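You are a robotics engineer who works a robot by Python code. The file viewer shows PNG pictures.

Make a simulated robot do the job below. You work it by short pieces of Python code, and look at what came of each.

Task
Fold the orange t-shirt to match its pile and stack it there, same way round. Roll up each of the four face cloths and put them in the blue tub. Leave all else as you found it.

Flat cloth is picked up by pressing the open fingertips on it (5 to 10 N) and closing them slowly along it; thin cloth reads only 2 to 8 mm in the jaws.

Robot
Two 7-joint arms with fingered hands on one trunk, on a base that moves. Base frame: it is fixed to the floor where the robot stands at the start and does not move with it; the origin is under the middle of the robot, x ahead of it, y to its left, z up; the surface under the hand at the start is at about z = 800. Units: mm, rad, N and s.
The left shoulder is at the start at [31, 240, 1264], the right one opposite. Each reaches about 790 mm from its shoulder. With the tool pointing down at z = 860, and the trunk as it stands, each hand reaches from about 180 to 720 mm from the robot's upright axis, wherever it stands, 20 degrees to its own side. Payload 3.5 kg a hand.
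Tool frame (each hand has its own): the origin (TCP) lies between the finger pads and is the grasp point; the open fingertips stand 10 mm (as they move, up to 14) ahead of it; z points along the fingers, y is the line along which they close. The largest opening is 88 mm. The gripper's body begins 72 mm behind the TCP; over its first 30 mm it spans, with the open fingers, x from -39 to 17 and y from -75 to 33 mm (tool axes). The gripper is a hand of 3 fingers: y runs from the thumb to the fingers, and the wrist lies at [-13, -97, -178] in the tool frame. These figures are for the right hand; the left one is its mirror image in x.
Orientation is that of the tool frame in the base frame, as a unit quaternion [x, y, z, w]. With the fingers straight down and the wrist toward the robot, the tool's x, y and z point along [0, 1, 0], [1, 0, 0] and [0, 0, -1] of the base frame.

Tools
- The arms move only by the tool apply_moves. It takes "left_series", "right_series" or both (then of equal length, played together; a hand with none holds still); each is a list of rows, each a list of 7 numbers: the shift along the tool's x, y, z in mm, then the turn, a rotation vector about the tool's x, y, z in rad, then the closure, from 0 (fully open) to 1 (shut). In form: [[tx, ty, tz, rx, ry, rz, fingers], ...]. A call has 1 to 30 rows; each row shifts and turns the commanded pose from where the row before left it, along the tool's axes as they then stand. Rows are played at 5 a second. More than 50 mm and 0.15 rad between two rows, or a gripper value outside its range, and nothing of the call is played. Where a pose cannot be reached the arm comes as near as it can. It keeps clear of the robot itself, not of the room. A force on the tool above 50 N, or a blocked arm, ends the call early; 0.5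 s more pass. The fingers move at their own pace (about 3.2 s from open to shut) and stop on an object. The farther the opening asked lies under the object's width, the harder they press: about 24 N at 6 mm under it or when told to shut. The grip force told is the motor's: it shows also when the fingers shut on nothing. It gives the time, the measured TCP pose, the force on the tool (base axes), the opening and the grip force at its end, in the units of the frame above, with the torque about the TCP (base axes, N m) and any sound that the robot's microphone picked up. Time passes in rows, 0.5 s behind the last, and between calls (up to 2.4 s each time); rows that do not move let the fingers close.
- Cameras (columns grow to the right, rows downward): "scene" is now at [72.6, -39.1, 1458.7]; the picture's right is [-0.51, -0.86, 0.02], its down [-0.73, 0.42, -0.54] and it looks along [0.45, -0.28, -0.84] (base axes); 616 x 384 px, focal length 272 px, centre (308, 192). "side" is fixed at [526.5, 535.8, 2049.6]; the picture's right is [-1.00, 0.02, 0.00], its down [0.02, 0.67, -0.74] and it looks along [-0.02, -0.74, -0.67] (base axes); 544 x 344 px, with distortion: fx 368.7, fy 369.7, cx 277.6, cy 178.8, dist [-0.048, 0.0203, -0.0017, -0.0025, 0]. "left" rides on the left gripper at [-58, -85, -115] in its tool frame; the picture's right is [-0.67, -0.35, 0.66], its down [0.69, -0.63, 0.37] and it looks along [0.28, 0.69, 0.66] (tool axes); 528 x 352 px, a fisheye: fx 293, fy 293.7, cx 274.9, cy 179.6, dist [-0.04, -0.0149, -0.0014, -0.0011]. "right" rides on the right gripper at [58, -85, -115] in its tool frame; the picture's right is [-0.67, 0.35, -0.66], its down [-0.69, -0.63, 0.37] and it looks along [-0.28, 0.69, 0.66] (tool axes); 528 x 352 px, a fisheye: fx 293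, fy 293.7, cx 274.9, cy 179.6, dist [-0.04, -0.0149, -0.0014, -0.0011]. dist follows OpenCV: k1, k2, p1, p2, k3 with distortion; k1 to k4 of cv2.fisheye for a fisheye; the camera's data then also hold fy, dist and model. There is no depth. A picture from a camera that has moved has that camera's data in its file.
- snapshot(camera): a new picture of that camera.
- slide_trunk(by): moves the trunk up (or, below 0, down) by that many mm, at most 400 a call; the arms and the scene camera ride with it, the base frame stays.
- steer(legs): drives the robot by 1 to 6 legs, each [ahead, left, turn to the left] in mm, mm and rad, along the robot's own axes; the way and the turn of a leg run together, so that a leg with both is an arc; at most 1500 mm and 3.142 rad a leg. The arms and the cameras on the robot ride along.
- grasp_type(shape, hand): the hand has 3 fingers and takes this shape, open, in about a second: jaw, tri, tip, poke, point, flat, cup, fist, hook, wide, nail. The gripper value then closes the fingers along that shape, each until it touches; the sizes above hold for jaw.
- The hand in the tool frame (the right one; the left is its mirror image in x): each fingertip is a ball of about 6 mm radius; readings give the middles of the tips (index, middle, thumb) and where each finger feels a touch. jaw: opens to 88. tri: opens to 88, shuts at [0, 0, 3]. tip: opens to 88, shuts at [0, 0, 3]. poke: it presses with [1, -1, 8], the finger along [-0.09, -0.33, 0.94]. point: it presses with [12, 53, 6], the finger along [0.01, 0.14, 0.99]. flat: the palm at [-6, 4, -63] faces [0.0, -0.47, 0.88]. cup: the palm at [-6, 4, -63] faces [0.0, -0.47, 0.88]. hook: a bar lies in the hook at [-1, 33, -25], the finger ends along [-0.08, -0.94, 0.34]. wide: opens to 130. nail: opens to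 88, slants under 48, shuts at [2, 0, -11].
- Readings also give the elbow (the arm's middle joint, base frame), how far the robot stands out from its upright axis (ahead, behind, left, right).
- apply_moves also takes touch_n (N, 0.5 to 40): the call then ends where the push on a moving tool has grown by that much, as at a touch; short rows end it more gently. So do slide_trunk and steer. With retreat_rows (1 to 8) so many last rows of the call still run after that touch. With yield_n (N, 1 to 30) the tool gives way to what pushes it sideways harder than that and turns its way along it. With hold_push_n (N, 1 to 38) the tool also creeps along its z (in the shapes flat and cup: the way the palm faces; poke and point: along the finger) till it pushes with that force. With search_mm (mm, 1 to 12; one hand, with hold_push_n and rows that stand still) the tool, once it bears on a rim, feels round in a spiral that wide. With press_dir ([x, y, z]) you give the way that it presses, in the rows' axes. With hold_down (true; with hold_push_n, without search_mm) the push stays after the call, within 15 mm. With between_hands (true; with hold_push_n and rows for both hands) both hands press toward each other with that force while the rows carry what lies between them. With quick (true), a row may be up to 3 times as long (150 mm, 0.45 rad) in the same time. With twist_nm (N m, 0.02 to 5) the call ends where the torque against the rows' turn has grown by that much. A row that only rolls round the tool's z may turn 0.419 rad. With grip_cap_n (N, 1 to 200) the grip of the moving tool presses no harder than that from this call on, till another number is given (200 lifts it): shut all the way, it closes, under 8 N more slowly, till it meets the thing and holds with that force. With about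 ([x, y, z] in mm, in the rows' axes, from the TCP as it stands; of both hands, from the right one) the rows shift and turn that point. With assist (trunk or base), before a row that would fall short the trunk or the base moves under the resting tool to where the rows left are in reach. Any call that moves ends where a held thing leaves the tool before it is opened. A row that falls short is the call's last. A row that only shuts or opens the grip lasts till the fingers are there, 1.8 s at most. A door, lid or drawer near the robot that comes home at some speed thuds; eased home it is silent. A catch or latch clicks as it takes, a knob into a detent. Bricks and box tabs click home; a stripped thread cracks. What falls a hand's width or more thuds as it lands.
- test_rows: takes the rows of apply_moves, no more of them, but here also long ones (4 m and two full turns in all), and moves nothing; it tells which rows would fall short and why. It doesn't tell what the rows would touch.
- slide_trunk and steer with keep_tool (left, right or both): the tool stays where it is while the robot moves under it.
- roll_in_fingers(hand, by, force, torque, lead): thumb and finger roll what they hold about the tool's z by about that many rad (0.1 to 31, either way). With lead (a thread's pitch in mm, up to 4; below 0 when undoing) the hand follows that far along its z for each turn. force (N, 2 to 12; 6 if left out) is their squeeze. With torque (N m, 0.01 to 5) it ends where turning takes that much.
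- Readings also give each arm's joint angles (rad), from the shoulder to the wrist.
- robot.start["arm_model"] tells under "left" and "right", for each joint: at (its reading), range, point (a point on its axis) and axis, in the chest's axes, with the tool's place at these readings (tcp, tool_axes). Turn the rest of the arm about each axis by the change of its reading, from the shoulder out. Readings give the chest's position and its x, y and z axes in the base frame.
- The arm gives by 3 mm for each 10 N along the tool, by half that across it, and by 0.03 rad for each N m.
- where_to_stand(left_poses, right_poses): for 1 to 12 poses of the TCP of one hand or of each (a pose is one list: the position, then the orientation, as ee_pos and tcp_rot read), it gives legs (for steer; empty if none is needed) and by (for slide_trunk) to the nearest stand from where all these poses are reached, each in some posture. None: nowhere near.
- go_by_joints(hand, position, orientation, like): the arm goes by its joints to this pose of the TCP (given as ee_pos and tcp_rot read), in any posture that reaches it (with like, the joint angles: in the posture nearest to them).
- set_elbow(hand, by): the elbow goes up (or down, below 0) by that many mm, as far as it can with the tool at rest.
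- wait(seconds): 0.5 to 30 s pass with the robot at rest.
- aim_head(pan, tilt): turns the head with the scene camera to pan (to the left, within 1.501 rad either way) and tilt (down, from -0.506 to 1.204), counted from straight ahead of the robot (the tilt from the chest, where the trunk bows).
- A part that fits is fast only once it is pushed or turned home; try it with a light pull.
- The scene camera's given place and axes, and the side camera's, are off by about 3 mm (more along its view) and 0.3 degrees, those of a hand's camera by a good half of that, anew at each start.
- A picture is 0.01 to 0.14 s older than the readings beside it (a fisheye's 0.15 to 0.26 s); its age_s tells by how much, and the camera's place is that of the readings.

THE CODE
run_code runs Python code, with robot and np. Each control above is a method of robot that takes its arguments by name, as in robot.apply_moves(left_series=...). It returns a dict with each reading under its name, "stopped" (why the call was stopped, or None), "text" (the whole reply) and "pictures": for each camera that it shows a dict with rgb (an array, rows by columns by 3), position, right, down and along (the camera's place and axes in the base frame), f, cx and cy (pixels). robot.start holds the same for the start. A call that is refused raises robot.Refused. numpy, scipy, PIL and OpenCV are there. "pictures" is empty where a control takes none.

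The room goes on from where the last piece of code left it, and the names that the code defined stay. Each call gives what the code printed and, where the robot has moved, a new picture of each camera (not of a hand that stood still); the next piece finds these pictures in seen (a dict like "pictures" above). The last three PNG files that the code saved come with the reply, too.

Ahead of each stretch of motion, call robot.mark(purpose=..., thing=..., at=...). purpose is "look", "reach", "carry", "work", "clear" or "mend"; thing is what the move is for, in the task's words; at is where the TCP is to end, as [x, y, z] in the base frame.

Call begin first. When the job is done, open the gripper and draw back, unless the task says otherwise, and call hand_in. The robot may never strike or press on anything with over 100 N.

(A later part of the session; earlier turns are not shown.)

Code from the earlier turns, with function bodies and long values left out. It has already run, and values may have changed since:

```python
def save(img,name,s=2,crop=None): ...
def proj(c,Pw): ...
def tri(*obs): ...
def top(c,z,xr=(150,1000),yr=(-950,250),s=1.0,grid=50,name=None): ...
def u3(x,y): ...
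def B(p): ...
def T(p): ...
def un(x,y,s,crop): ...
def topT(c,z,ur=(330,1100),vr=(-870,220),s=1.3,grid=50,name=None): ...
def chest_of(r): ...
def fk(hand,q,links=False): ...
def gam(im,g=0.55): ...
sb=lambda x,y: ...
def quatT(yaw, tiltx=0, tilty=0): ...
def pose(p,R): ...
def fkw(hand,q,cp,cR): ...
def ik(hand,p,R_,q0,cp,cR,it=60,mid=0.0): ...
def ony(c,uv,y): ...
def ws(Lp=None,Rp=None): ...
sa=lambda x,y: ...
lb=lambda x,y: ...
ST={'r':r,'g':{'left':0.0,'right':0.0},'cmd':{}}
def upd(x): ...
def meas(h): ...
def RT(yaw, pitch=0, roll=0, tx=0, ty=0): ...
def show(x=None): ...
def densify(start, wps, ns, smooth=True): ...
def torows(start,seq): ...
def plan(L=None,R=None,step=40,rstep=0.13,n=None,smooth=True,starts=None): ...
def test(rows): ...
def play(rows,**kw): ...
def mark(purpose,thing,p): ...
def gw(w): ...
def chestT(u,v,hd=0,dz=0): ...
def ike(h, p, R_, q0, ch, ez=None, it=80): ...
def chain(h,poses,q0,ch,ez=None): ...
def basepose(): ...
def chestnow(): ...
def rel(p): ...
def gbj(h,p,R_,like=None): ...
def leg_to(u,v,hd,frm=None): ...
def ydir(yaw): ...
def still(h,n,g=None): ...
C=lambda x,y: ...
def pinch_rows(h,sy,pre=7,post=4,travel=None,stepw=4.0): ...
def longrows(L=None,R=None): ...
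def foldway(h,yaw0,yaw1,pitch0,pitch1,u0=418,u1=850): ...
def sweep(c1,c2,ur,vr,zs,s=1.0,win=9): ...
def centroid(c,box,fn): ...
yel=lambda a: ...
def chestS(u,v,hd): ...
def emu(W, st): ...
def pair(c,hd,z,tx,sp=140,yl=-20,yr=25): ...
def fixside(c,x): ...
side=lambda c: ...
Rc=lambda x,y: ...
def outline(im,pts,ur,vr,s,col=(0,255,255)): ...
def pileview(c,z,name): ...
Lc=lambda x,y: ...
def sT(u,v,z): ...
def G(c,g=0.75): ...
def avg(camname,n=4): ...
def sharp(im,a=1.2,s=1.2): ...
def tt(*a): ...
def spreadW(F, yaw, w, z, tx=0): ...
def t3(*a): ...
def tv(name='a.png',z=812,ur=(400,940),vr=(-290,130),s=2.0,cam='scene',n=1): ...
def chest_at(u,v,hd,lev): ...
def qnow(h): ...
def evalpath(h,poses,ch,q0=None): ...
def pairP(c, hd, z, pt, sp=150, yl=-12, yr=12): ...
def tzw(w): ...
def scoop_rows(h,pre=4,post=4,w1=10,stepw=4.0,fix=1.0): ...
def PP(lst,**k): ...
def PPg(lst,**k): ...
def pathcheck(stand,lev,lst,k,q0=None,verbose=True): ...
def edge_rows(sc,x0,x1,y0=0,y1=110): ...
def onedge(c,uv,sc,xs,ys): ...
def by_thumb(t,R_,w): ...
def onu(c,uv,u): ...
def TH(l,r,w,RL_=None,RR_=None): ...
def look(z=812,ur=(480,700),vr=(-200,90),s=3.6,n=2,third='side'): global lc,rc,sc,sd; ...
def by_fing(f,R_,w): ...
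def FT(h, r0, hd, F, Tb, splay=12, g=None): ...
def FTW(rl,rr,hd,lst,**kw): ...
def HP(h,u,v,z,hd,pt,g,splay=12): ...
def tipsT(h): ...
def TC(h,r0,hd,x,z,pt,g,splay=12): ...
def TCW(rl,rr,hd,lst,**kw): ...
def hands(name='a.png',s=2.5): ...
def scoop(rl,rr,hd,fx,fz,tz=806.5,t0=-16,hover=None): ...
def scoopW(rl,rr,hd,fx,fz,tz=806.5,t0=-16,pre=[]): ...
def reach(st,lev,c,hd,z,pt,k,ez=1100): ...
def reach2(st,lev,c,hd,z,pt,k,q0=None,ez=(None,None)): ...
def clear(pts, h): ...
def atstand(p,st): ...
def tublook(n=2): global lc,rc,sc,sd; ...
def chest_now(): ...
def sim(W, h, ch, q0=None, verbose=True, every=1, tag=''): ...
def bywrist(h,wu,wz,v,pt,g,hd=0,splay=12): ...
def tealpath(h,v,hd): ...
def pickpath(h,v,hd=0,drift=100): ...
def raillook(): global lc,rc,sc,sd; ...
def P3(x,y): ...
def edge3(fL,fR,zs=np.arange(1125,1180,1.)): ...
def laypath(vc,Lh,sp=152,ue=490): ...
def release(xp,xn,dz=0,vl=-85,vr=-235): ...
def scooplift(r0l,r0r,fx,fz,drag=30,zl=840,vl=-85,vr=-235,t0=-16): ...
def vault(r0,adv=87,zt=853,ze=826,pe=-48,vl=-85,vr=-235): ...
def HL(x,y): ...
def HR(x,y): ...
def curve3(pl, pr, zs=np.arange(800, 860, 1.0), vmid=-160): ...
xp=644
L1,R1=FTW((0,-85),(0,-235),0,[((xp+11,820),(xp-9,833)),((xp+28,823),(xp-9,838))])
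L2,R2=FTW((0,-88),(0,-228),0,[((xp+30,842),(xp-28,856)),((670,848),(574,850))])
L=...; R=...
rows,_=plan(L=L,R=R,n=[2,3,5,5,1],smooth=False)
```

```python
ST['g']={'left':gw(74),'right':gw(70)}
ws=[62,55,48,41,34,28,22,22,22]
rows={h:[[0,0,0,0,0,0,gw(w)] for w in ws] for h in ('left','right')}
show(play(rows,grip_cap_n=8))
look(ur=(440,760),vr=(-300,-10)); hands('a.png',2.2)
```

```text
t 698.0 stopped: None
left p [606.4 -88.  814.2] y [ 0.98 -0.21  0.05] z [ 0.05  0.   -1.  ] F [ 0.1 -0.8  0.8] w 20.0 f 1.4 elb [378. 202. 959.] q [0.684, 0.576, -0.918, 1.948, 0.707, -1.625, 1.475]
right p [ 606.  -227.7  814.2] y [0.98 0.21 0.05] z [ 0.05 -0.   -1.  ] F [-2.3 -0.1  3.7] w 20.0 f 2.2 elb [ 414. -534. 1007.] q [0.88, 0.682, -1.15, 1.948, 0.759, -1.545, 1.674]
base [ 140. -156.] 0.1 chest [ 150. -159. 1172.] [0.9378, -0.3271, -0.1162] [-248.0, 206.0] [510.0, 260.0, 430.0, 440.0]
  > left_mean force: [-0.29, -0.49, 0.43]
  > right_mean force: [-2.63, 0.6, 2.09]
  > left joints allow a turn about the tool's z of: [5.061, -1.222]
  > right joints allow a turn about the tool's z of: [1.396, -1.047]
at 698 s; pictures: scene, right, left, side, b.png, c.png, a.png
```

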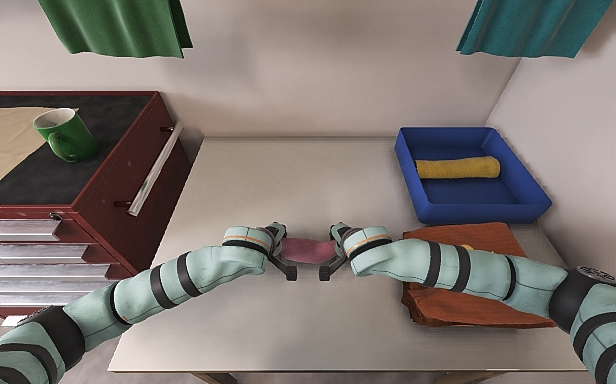

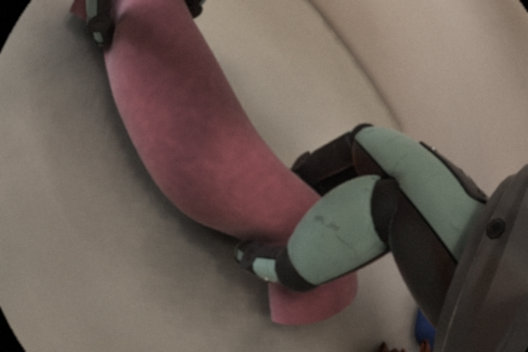

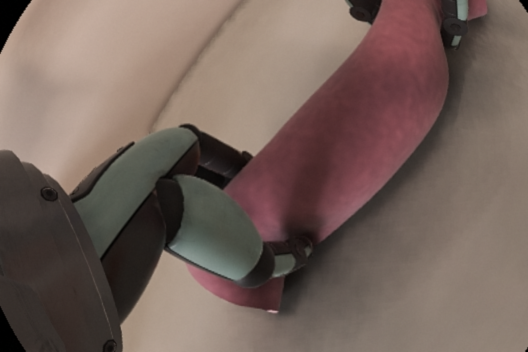

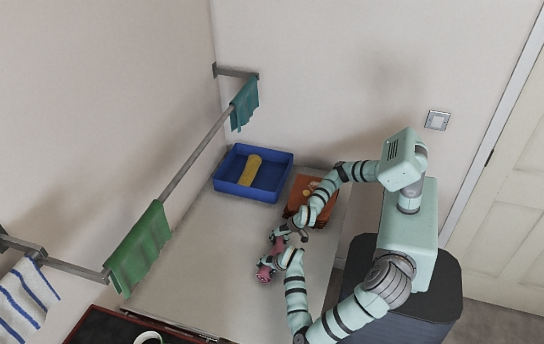

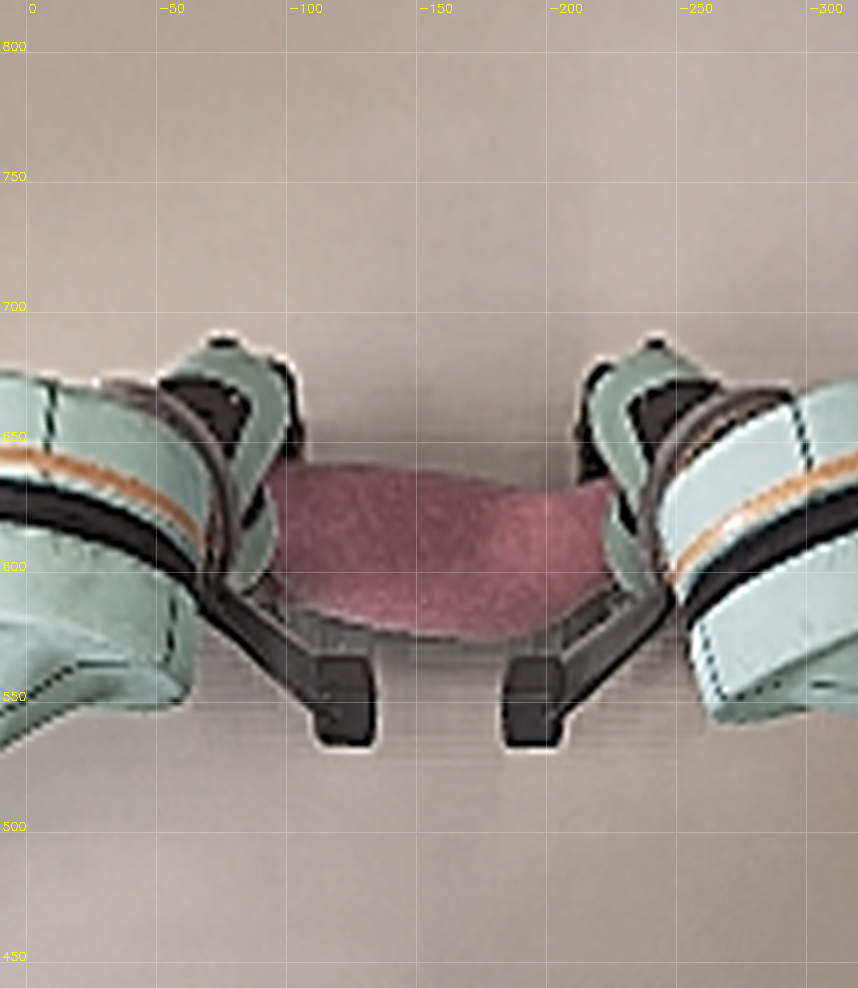

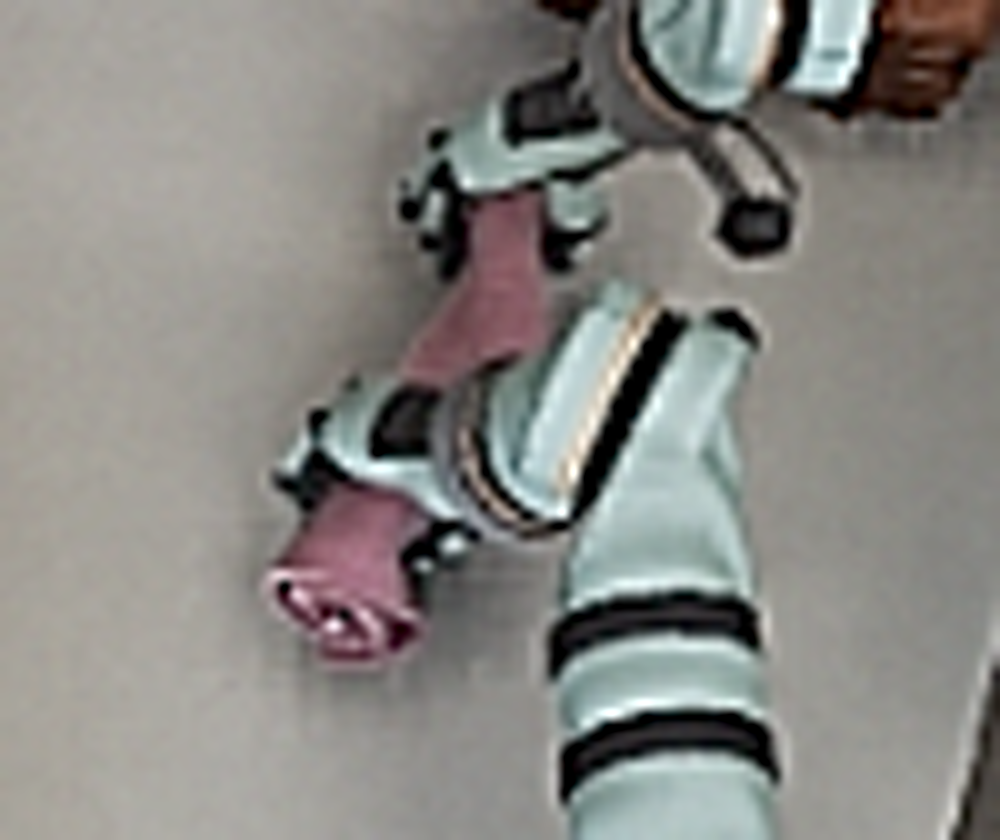

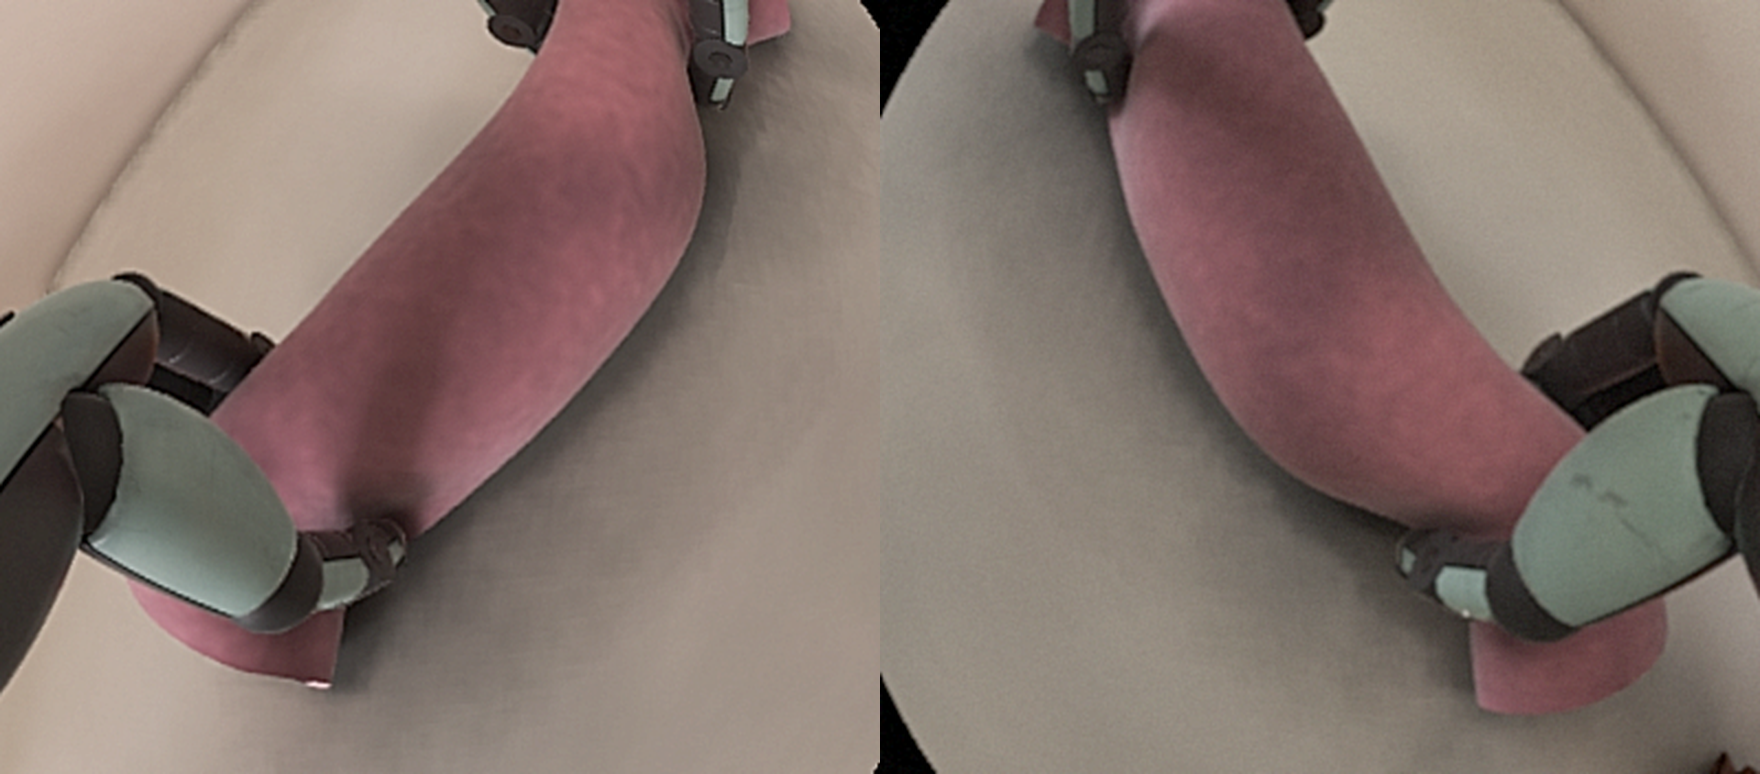

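```python
for st,lev in [((127,-314,-15),-130),((127,-314,-15),-140),((127,-314,-15),-150)]:
    for u,z,pt in [(790,945,-8),(782,860,-8),(738,821,-20),(745,935,-20)]:
        o=reach2(st,lev,(u,-592),0,z,pt,dict(sp=140),q0={'left':[1.6,.3,-1.2,.7,1.2,-1.3,1.3],'right':[1.5,.6,-1.2,.7,1.7,-1,.5]})
        print(st,lev,u,z,' | '.join('%s e%.0f q4 %.2f elb %s %s'%(h,e,q[3],pts[3].round(0),clear(pts,h)) for h,(e,q,pts) in zip('LR',o)))
```

```text
(127, -314, -15) -130 790 945 L e0 q4 0.37 elb [ 521. -286. 1131.] pile 237 rim 254 wall 281 | R e0 q4 0.47 elb [ 437. -668. 1129.] pile 241 rim 254 wall 75
(127, -314, -15) -130 782 860 L e0 q4 0.33 elb [ 513. -290. 1088.] pile 166 rim 169 wall 281 | R e0 q4 0.49 elb [ 431. -671. 1085.] pile 183 rim 169 wall 75
(127, -314, -15) -130 738 821 L e1 q4 0.20 elb [ 499. -303. 1077.] pile 140 rim 140 wall 282 | R e0 q4 0.43 elb [ 431. -663. 1071.] pile 160 rim 140 wall 75
(127, -314, -15) -130 745 935 L e0 q4 0.47 elb [ 527. -276. 1124.] pile 232 rim 252 wall 281 | R e0 q4 0.56 elb [ 432. -680. 1128.] pile 244 rim 253 wall 75
(127, -314, -15) -140 790 945 L e0 q4 0.49 elb [ 534. -273. 1121.] pile 230 rim 252 wall 281 | R e0 q4 0.56 elb [ 437. -682. 1122.] pile 237 rim 253 wall 75
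(127, -314, -15) -140 782 860 L e0 q4 0.50 elb [ 531. -271. 1076.] pile 164 rim 169 wall 281 | R e0 q4 0.60 elb [ 430. -688. 1078.] pile 184 rim 169 wall 75
(127, -314, -15) -140 738 821 L e0 q4 0.45 elb [ 523. -277. 1059.] pile 138 rim 140 wall 281 | R e0 q4 0.58 elb [ 428. -685. 1064.] pile 161 rim 140 wall 75
(127, -314, -15) -140 745 935 L e0 q4 0.55 elb [ 538. -267. 1115.] pile 226 rim 251 wall 281 | R e0 q4 0.63 elb [ 432. -692. 1122.] pile 240 rim 253 wall 75
(127, -314, -15) -150 790 945 L e0 q4 0.57 elb [ 544. -266. 1113.] pile 225 rim 250 wall 281 | R e0 q4 0.63 elb [ 437. -692. 1115.] pile 232 rim 252 wall 75
(127, -314, -15) -150 782 860 L e0 q4 0.61 elb [ 543. -260. 1067.] pile 162 rim 169 wall 281 | R e0 q4 0.69 elb [ 429. -701. 1072.] pile 184 rim 169 wall 69
(127, -314, -15) -150 738 821 L e0 q4 0.58 elb [ 537. -264. 1048.] pile 136 rim 140 wall 281 | R e0 q4 0.68 elb [ 427. -699. 1058.] pile 162 rim 140 wall 71
(127, -314, -15) -150 745 935 L e0 q4 0.62 elb [ 547. -261. 1107.] pile 221 rim 249 wall 281 | R e0 q4 0.69 elb [ 432. -701. 1117.] pile 236 rim 252 wall 69
at 698 s; pictures: none, as the robot has not moved
```

```python
stT=(127,-314,-15)
mark('carry','pink face cloth roll',(790,-592,945))
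show(upd(robot.slide_trunk(by=-49,keep_tool='both')))
L0,R0=PPg([((608,-160),0,838,2,None),((670,-182),4,915,-1,None)],sp=140)
L,R=PPg([((790,-592),0,945,-8,None)],sp=140); L=emu(L,stT); R=emu(R,stT)
rows,seq=plan(L=L0+L,R=R0+R,n=[2,3,6])
if test(rows):
    show(play(rows))
    for h in ('left','right'): print(h,atstand(T(ST['r'][h+'_elbow']),stT).round(0),atstand(meas(h)[0],stT).round(0))
    sc=avg('scene',1); sd=avg('side',2); lc=avg('left',1); rc=avg('right',1); hands('a.png',2.0)
    q=proj(side(sd),B([850,-253,930])).round().astype(int); save(gam(sharp(sd['rgb']),0.8),'c.png',9,(q[0]-50,q[1]-50,q[0]+60,min(344,q[1]+45)))
```

```text
t 699.3 stopped: None
left p [606.6 -87.8 814.2] y [ 0.98 -0.21  0.05] z [ 0.05  0.   -1.  ] F [-0.5 -2.5  0. ] w 19.4 f 1.0 elb [401. 201. 908.] q [0.749, 0.585, -0.815, 2.119, 0.873, -1.887, 1.559]
right p [ 606.1 -228.   814.2] y [0.98 0.21 0.05] z [ 0.05 -0.   -1.  ] F [-1.7  0.5  1.2] w 17.4 f 1.0 elb [ 439. -540.  966.] q [0.963, 0.731, -1.058, 2.121, 0.932, -1.765, 1.759]
base [ 140. -156.] 0.1 chest [ 169. -159. 1120.] [0.9294, -0.3241, -0.1767] [-199.0, 255.0] [510.0, 260.0, 430.0, 450.0]
11 rows; ['every row is in reach']
t 702.5 stopped: None
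left p [ 836.8 -186.1  944.8] y [ 0.99  0.05 -0.14] z [-0.14 -0.04 -0.99] F [-0.2 -1.6 -0.8] w 19.4 f 0.2 elb [ 513.  -23. 1111.] q [1.684, 0.07, -0.632, 0.463, 1.066, -1.559, 1.157]
right p [ 873.7 -320.6  944.4] y [ 0.88  0.45 -0.13] z [-0.13 -0.03 -0.99] F [-1.8  1.  -0.1] w 18.8 f 0.1 elb [ 529. -412. 1115.] q [1.597, 0.452, -0.703, 0.443, 1.58, -1.428, 0.168]
base [ 140. -156.] 0.1 chest [ 171. -159. 1120.] [0.9293, -0.324, -0.1775] [-199.0, 255.0] [780.0, 260.0, 310.0, 320.0]
  > left joints allow a turn about the tool's z of: [0.698, 0.0]
  > right joints allow a turn about the tool's z of: [0.873, 0.0]
left [ 522. -283. 1111.] [ 792. -524.  945.]
right [ 436. -661. 1115.] [ 793. -663.  944.]
at 703 s; pictures: scene, right, left, side, a.png, c.png
```

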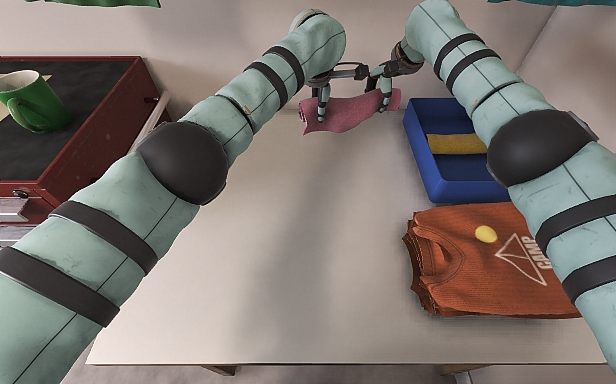

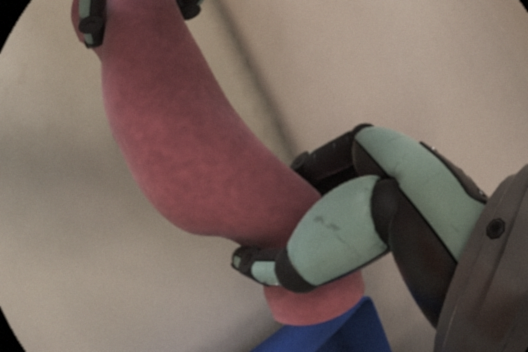

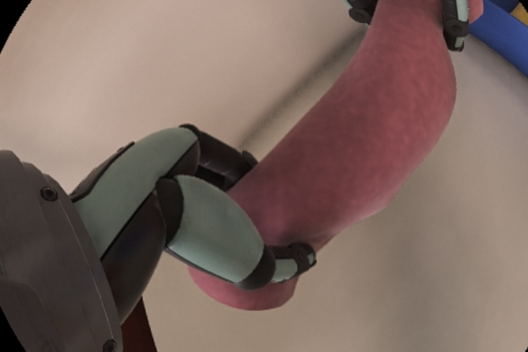

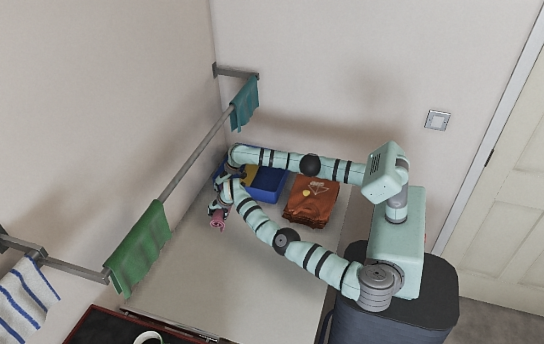

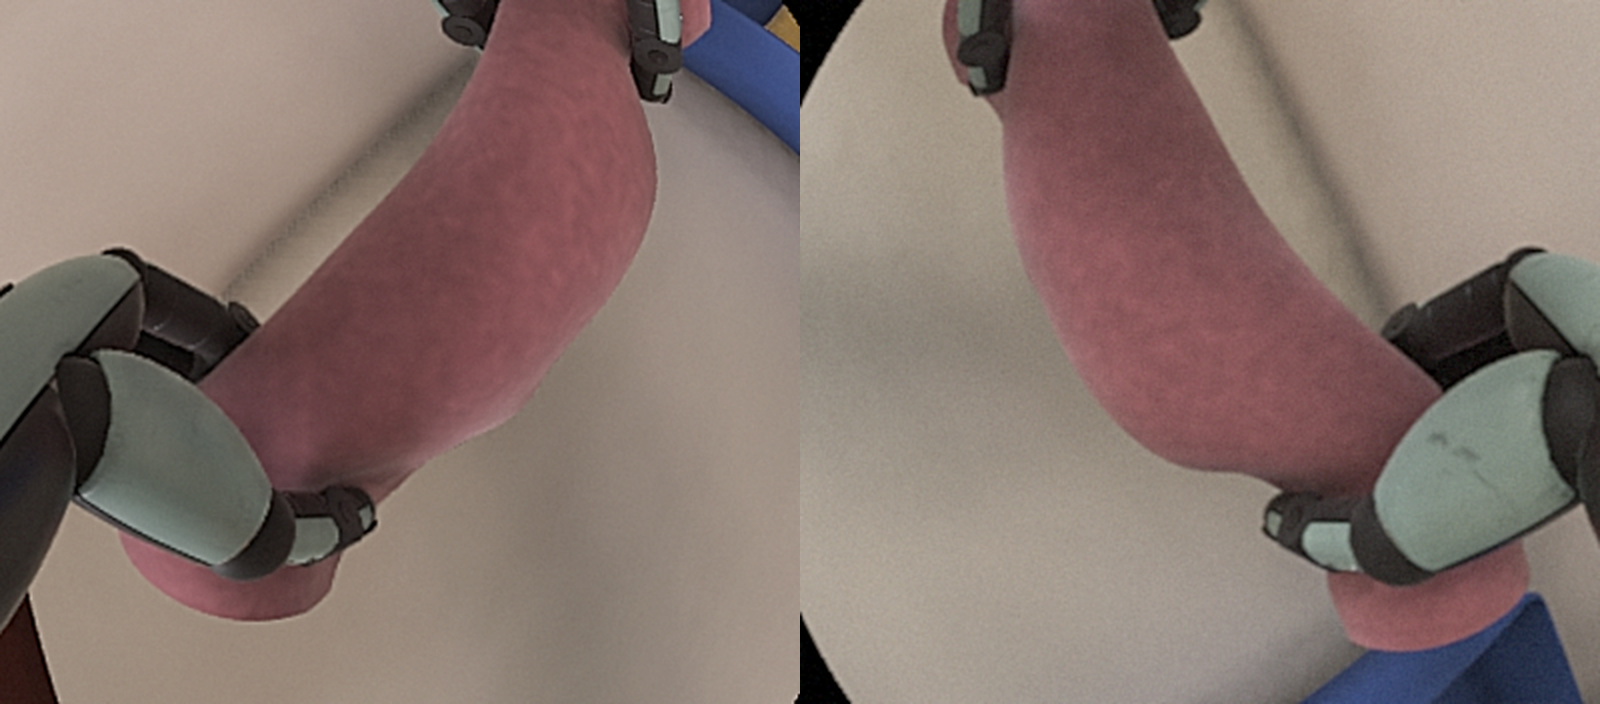

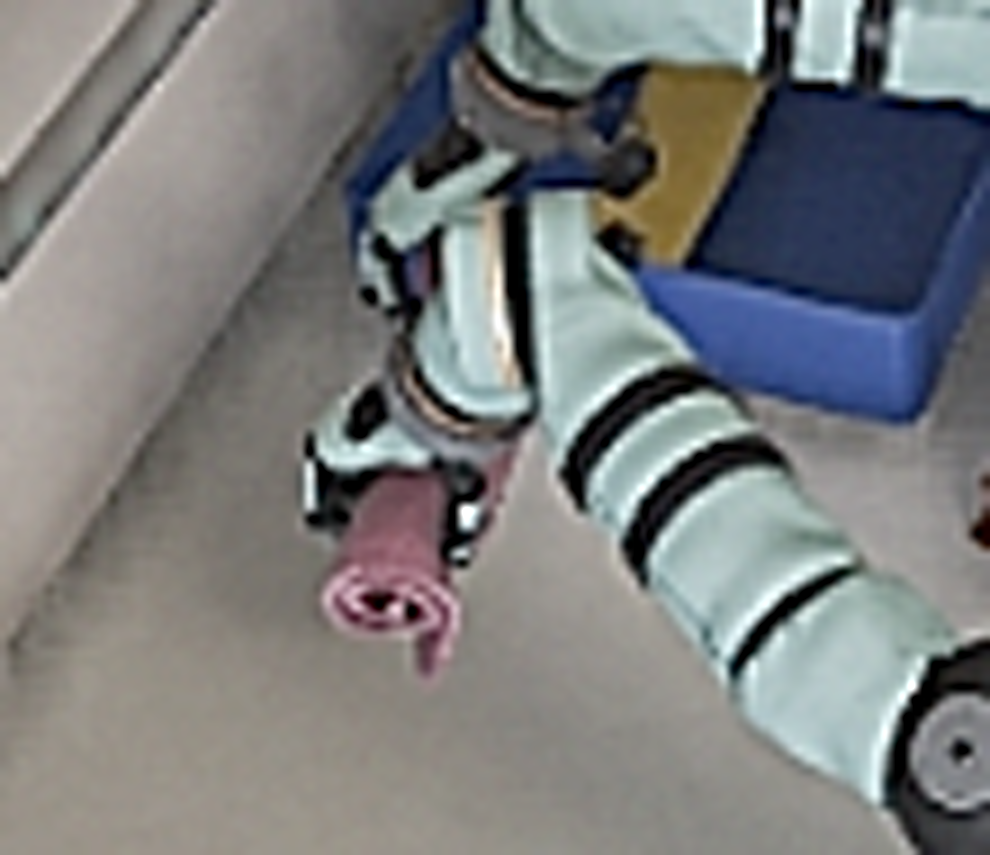

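```python
show(upd(robot.steer(legs=[leg_to(125,-314,-15)])))
tublook()
```

```text
t 704.7 stopped: None
left p [ 789.6 -525.2  944.6] y [ 0.97 -0.21 -0.13] z [-0.14  0.   -0.99] F [ 0.2  0.1 -0.2] w 19.4 f 0.3 elb [ 519. -284. 1111.] q [1.684, 0.07, -0.632, 0.461, 1.066, -1.555, 1.155]
right p [ 789.8 -664.2  943.8] y [ 0.97  0.2  -0.13] z [-0.14  0.   -0.99] F [-1.6  1.  -0.5] w 18.6 f 0.5 elb [ 433. -661. 1115.] q [1.6, 0.449, -0.702, 0.435, 1.58, -1.428, 0.162]
base [ 126. -321.] -15.4 chest [ 153. -325. 1120.] [0.8122, -0.5558, -0.1774] [-199.0, 256.0] [780.0, 250.0, 310.0, 320.0]
at 705 s; pictures: scene, right, left, side, b.png, c.png, a.png
```

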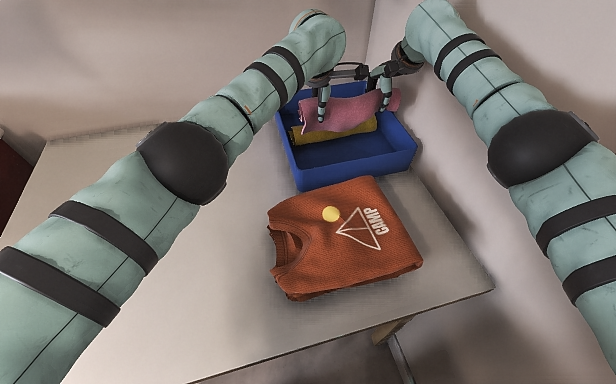

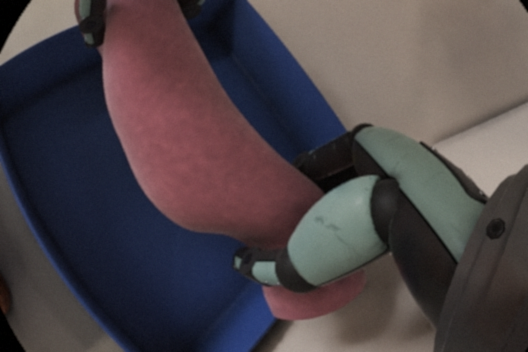

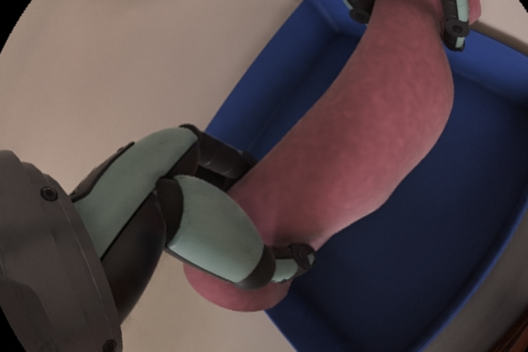

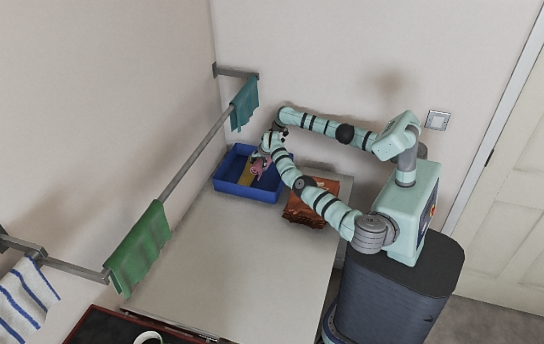

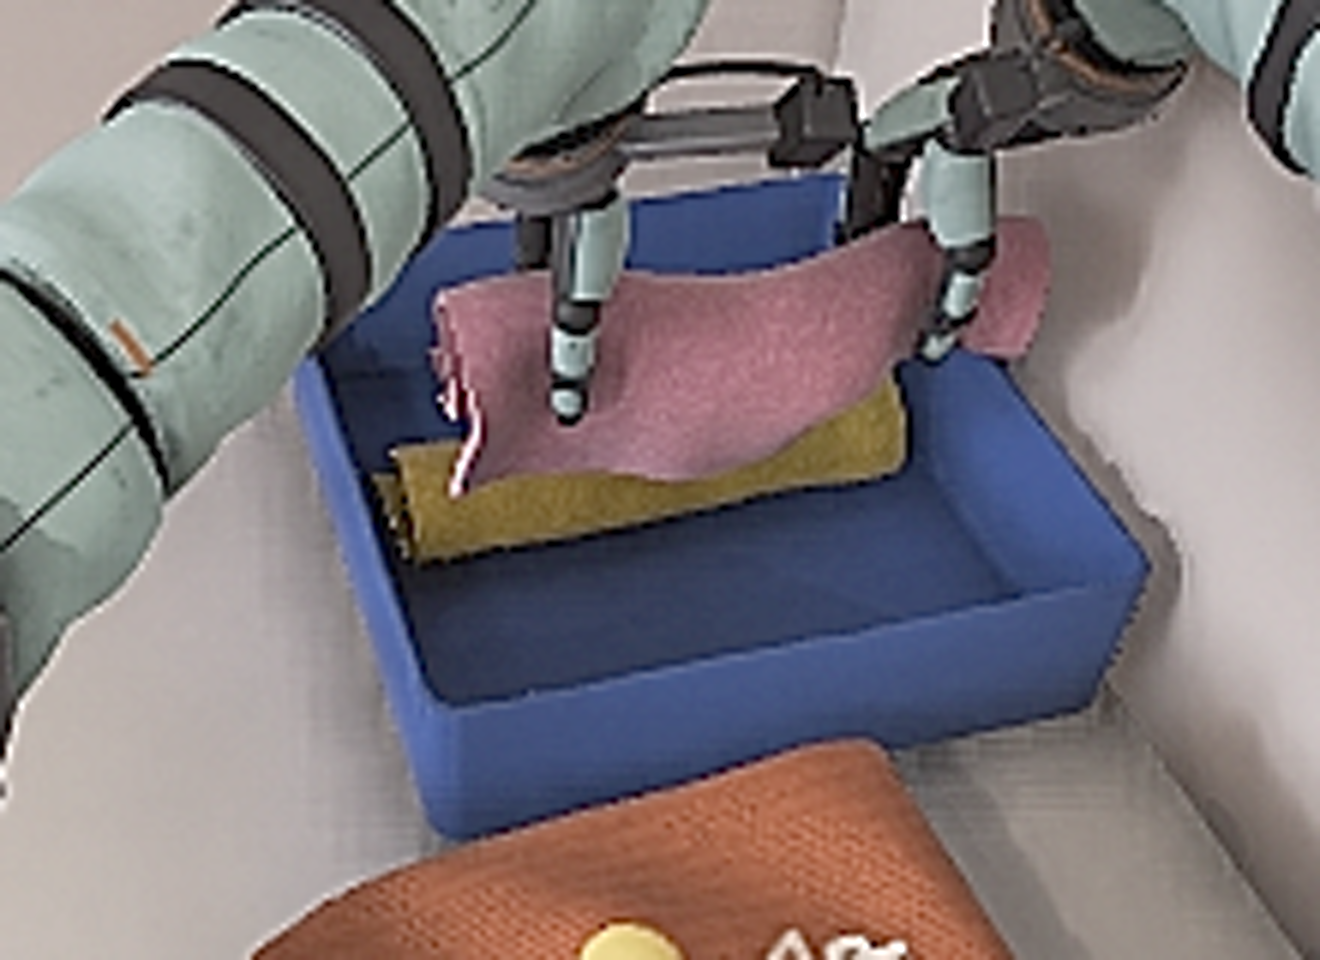

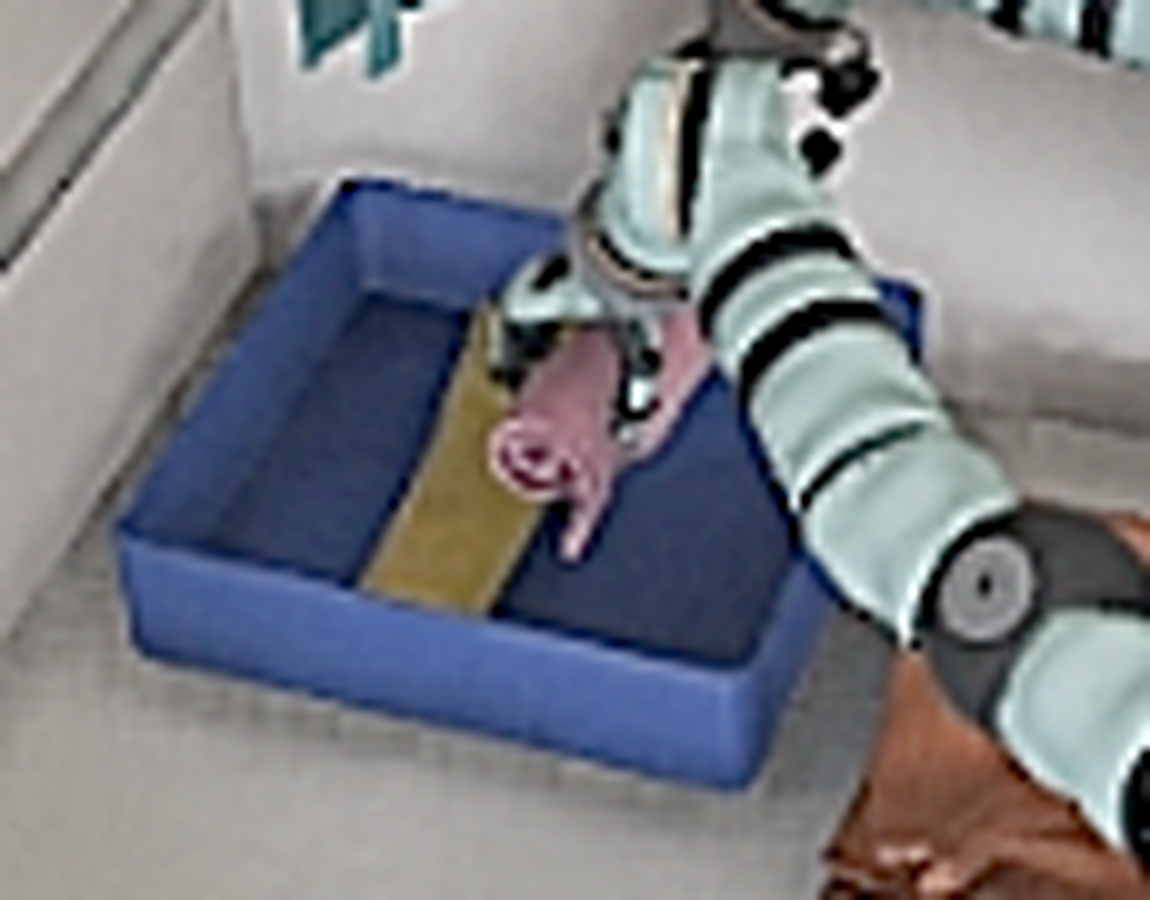

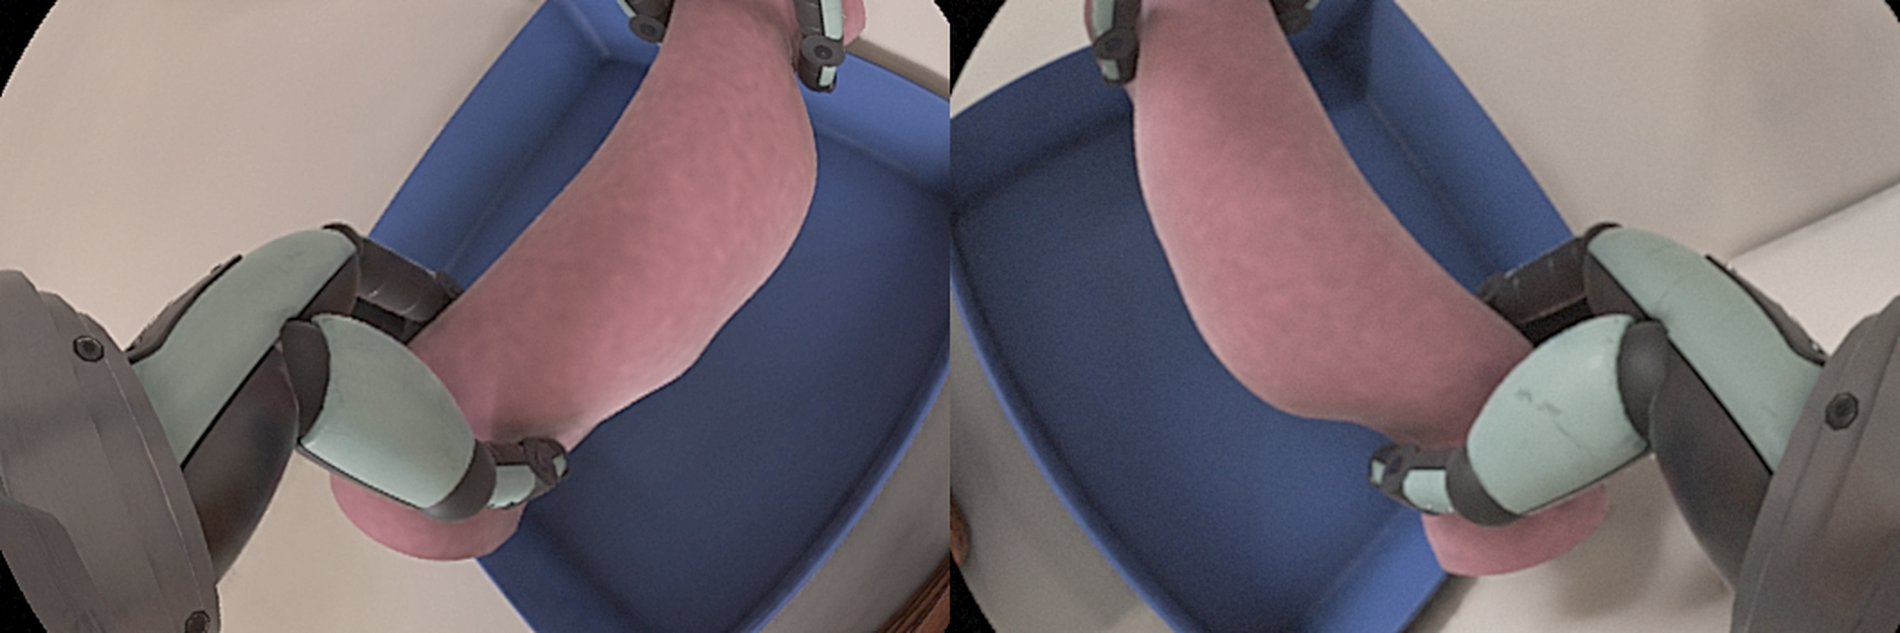

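```python
L,R=PPg([((784,-594),0,862,-8,None),((776,-594),0,840,-9,None),((757,-594),0,826,-14,None),((740,-594),0,820.5,-19,None)],sp=140)
rows,seq=plan(L=L,R=R,n=[3,2,3,3]); ok=test(rows)
if ok:
    mark('carry','pink face cloth roll',(740,-594,820.5))
    show(play(rows))
tublook()
```

```text
11 rows; ['every row is in reach']
t 707.6 stopped: None
left p [ 739.8 -524.   820.7] y [ 0.93 -0.21 -0.32] z [-0.32  0.   -0.95] F [ 0.5 -1.7  3.1] w 19.7 f 0.2 elb [ 505. -285. 1052.] q [1.501, -0.014, -0.618, 0.417, 1.047, -1.477, 1.136]
right p [ 739.5 -663.1  820.2] y [ 0.93  0.2  -0.32] z [-0.33 -0.   -0.95] F [-1.2  1.9 -0.2] w 18.3 f 1.1 elb [ 421. -664. 1052.] q [1.405, 0.408, -0.712, 0.471, 1.538, -1.447, 0.185]
base [ 126. -321.] -15.4 chest [ 153. -325. 1120.] [0.8124, -0.5557, -0.1768] [-199.0, 256.0] [740.0, 250.0, 310.0, 330.0]
  > left joints allow a turn about the tool's z of: [0.698, 0.0]
  > right joints allow a turn about the tool's z of: [1.047, 0.0]
at 708 s; pictures: scene, right, left, side, b.png, c.png, a.png
```

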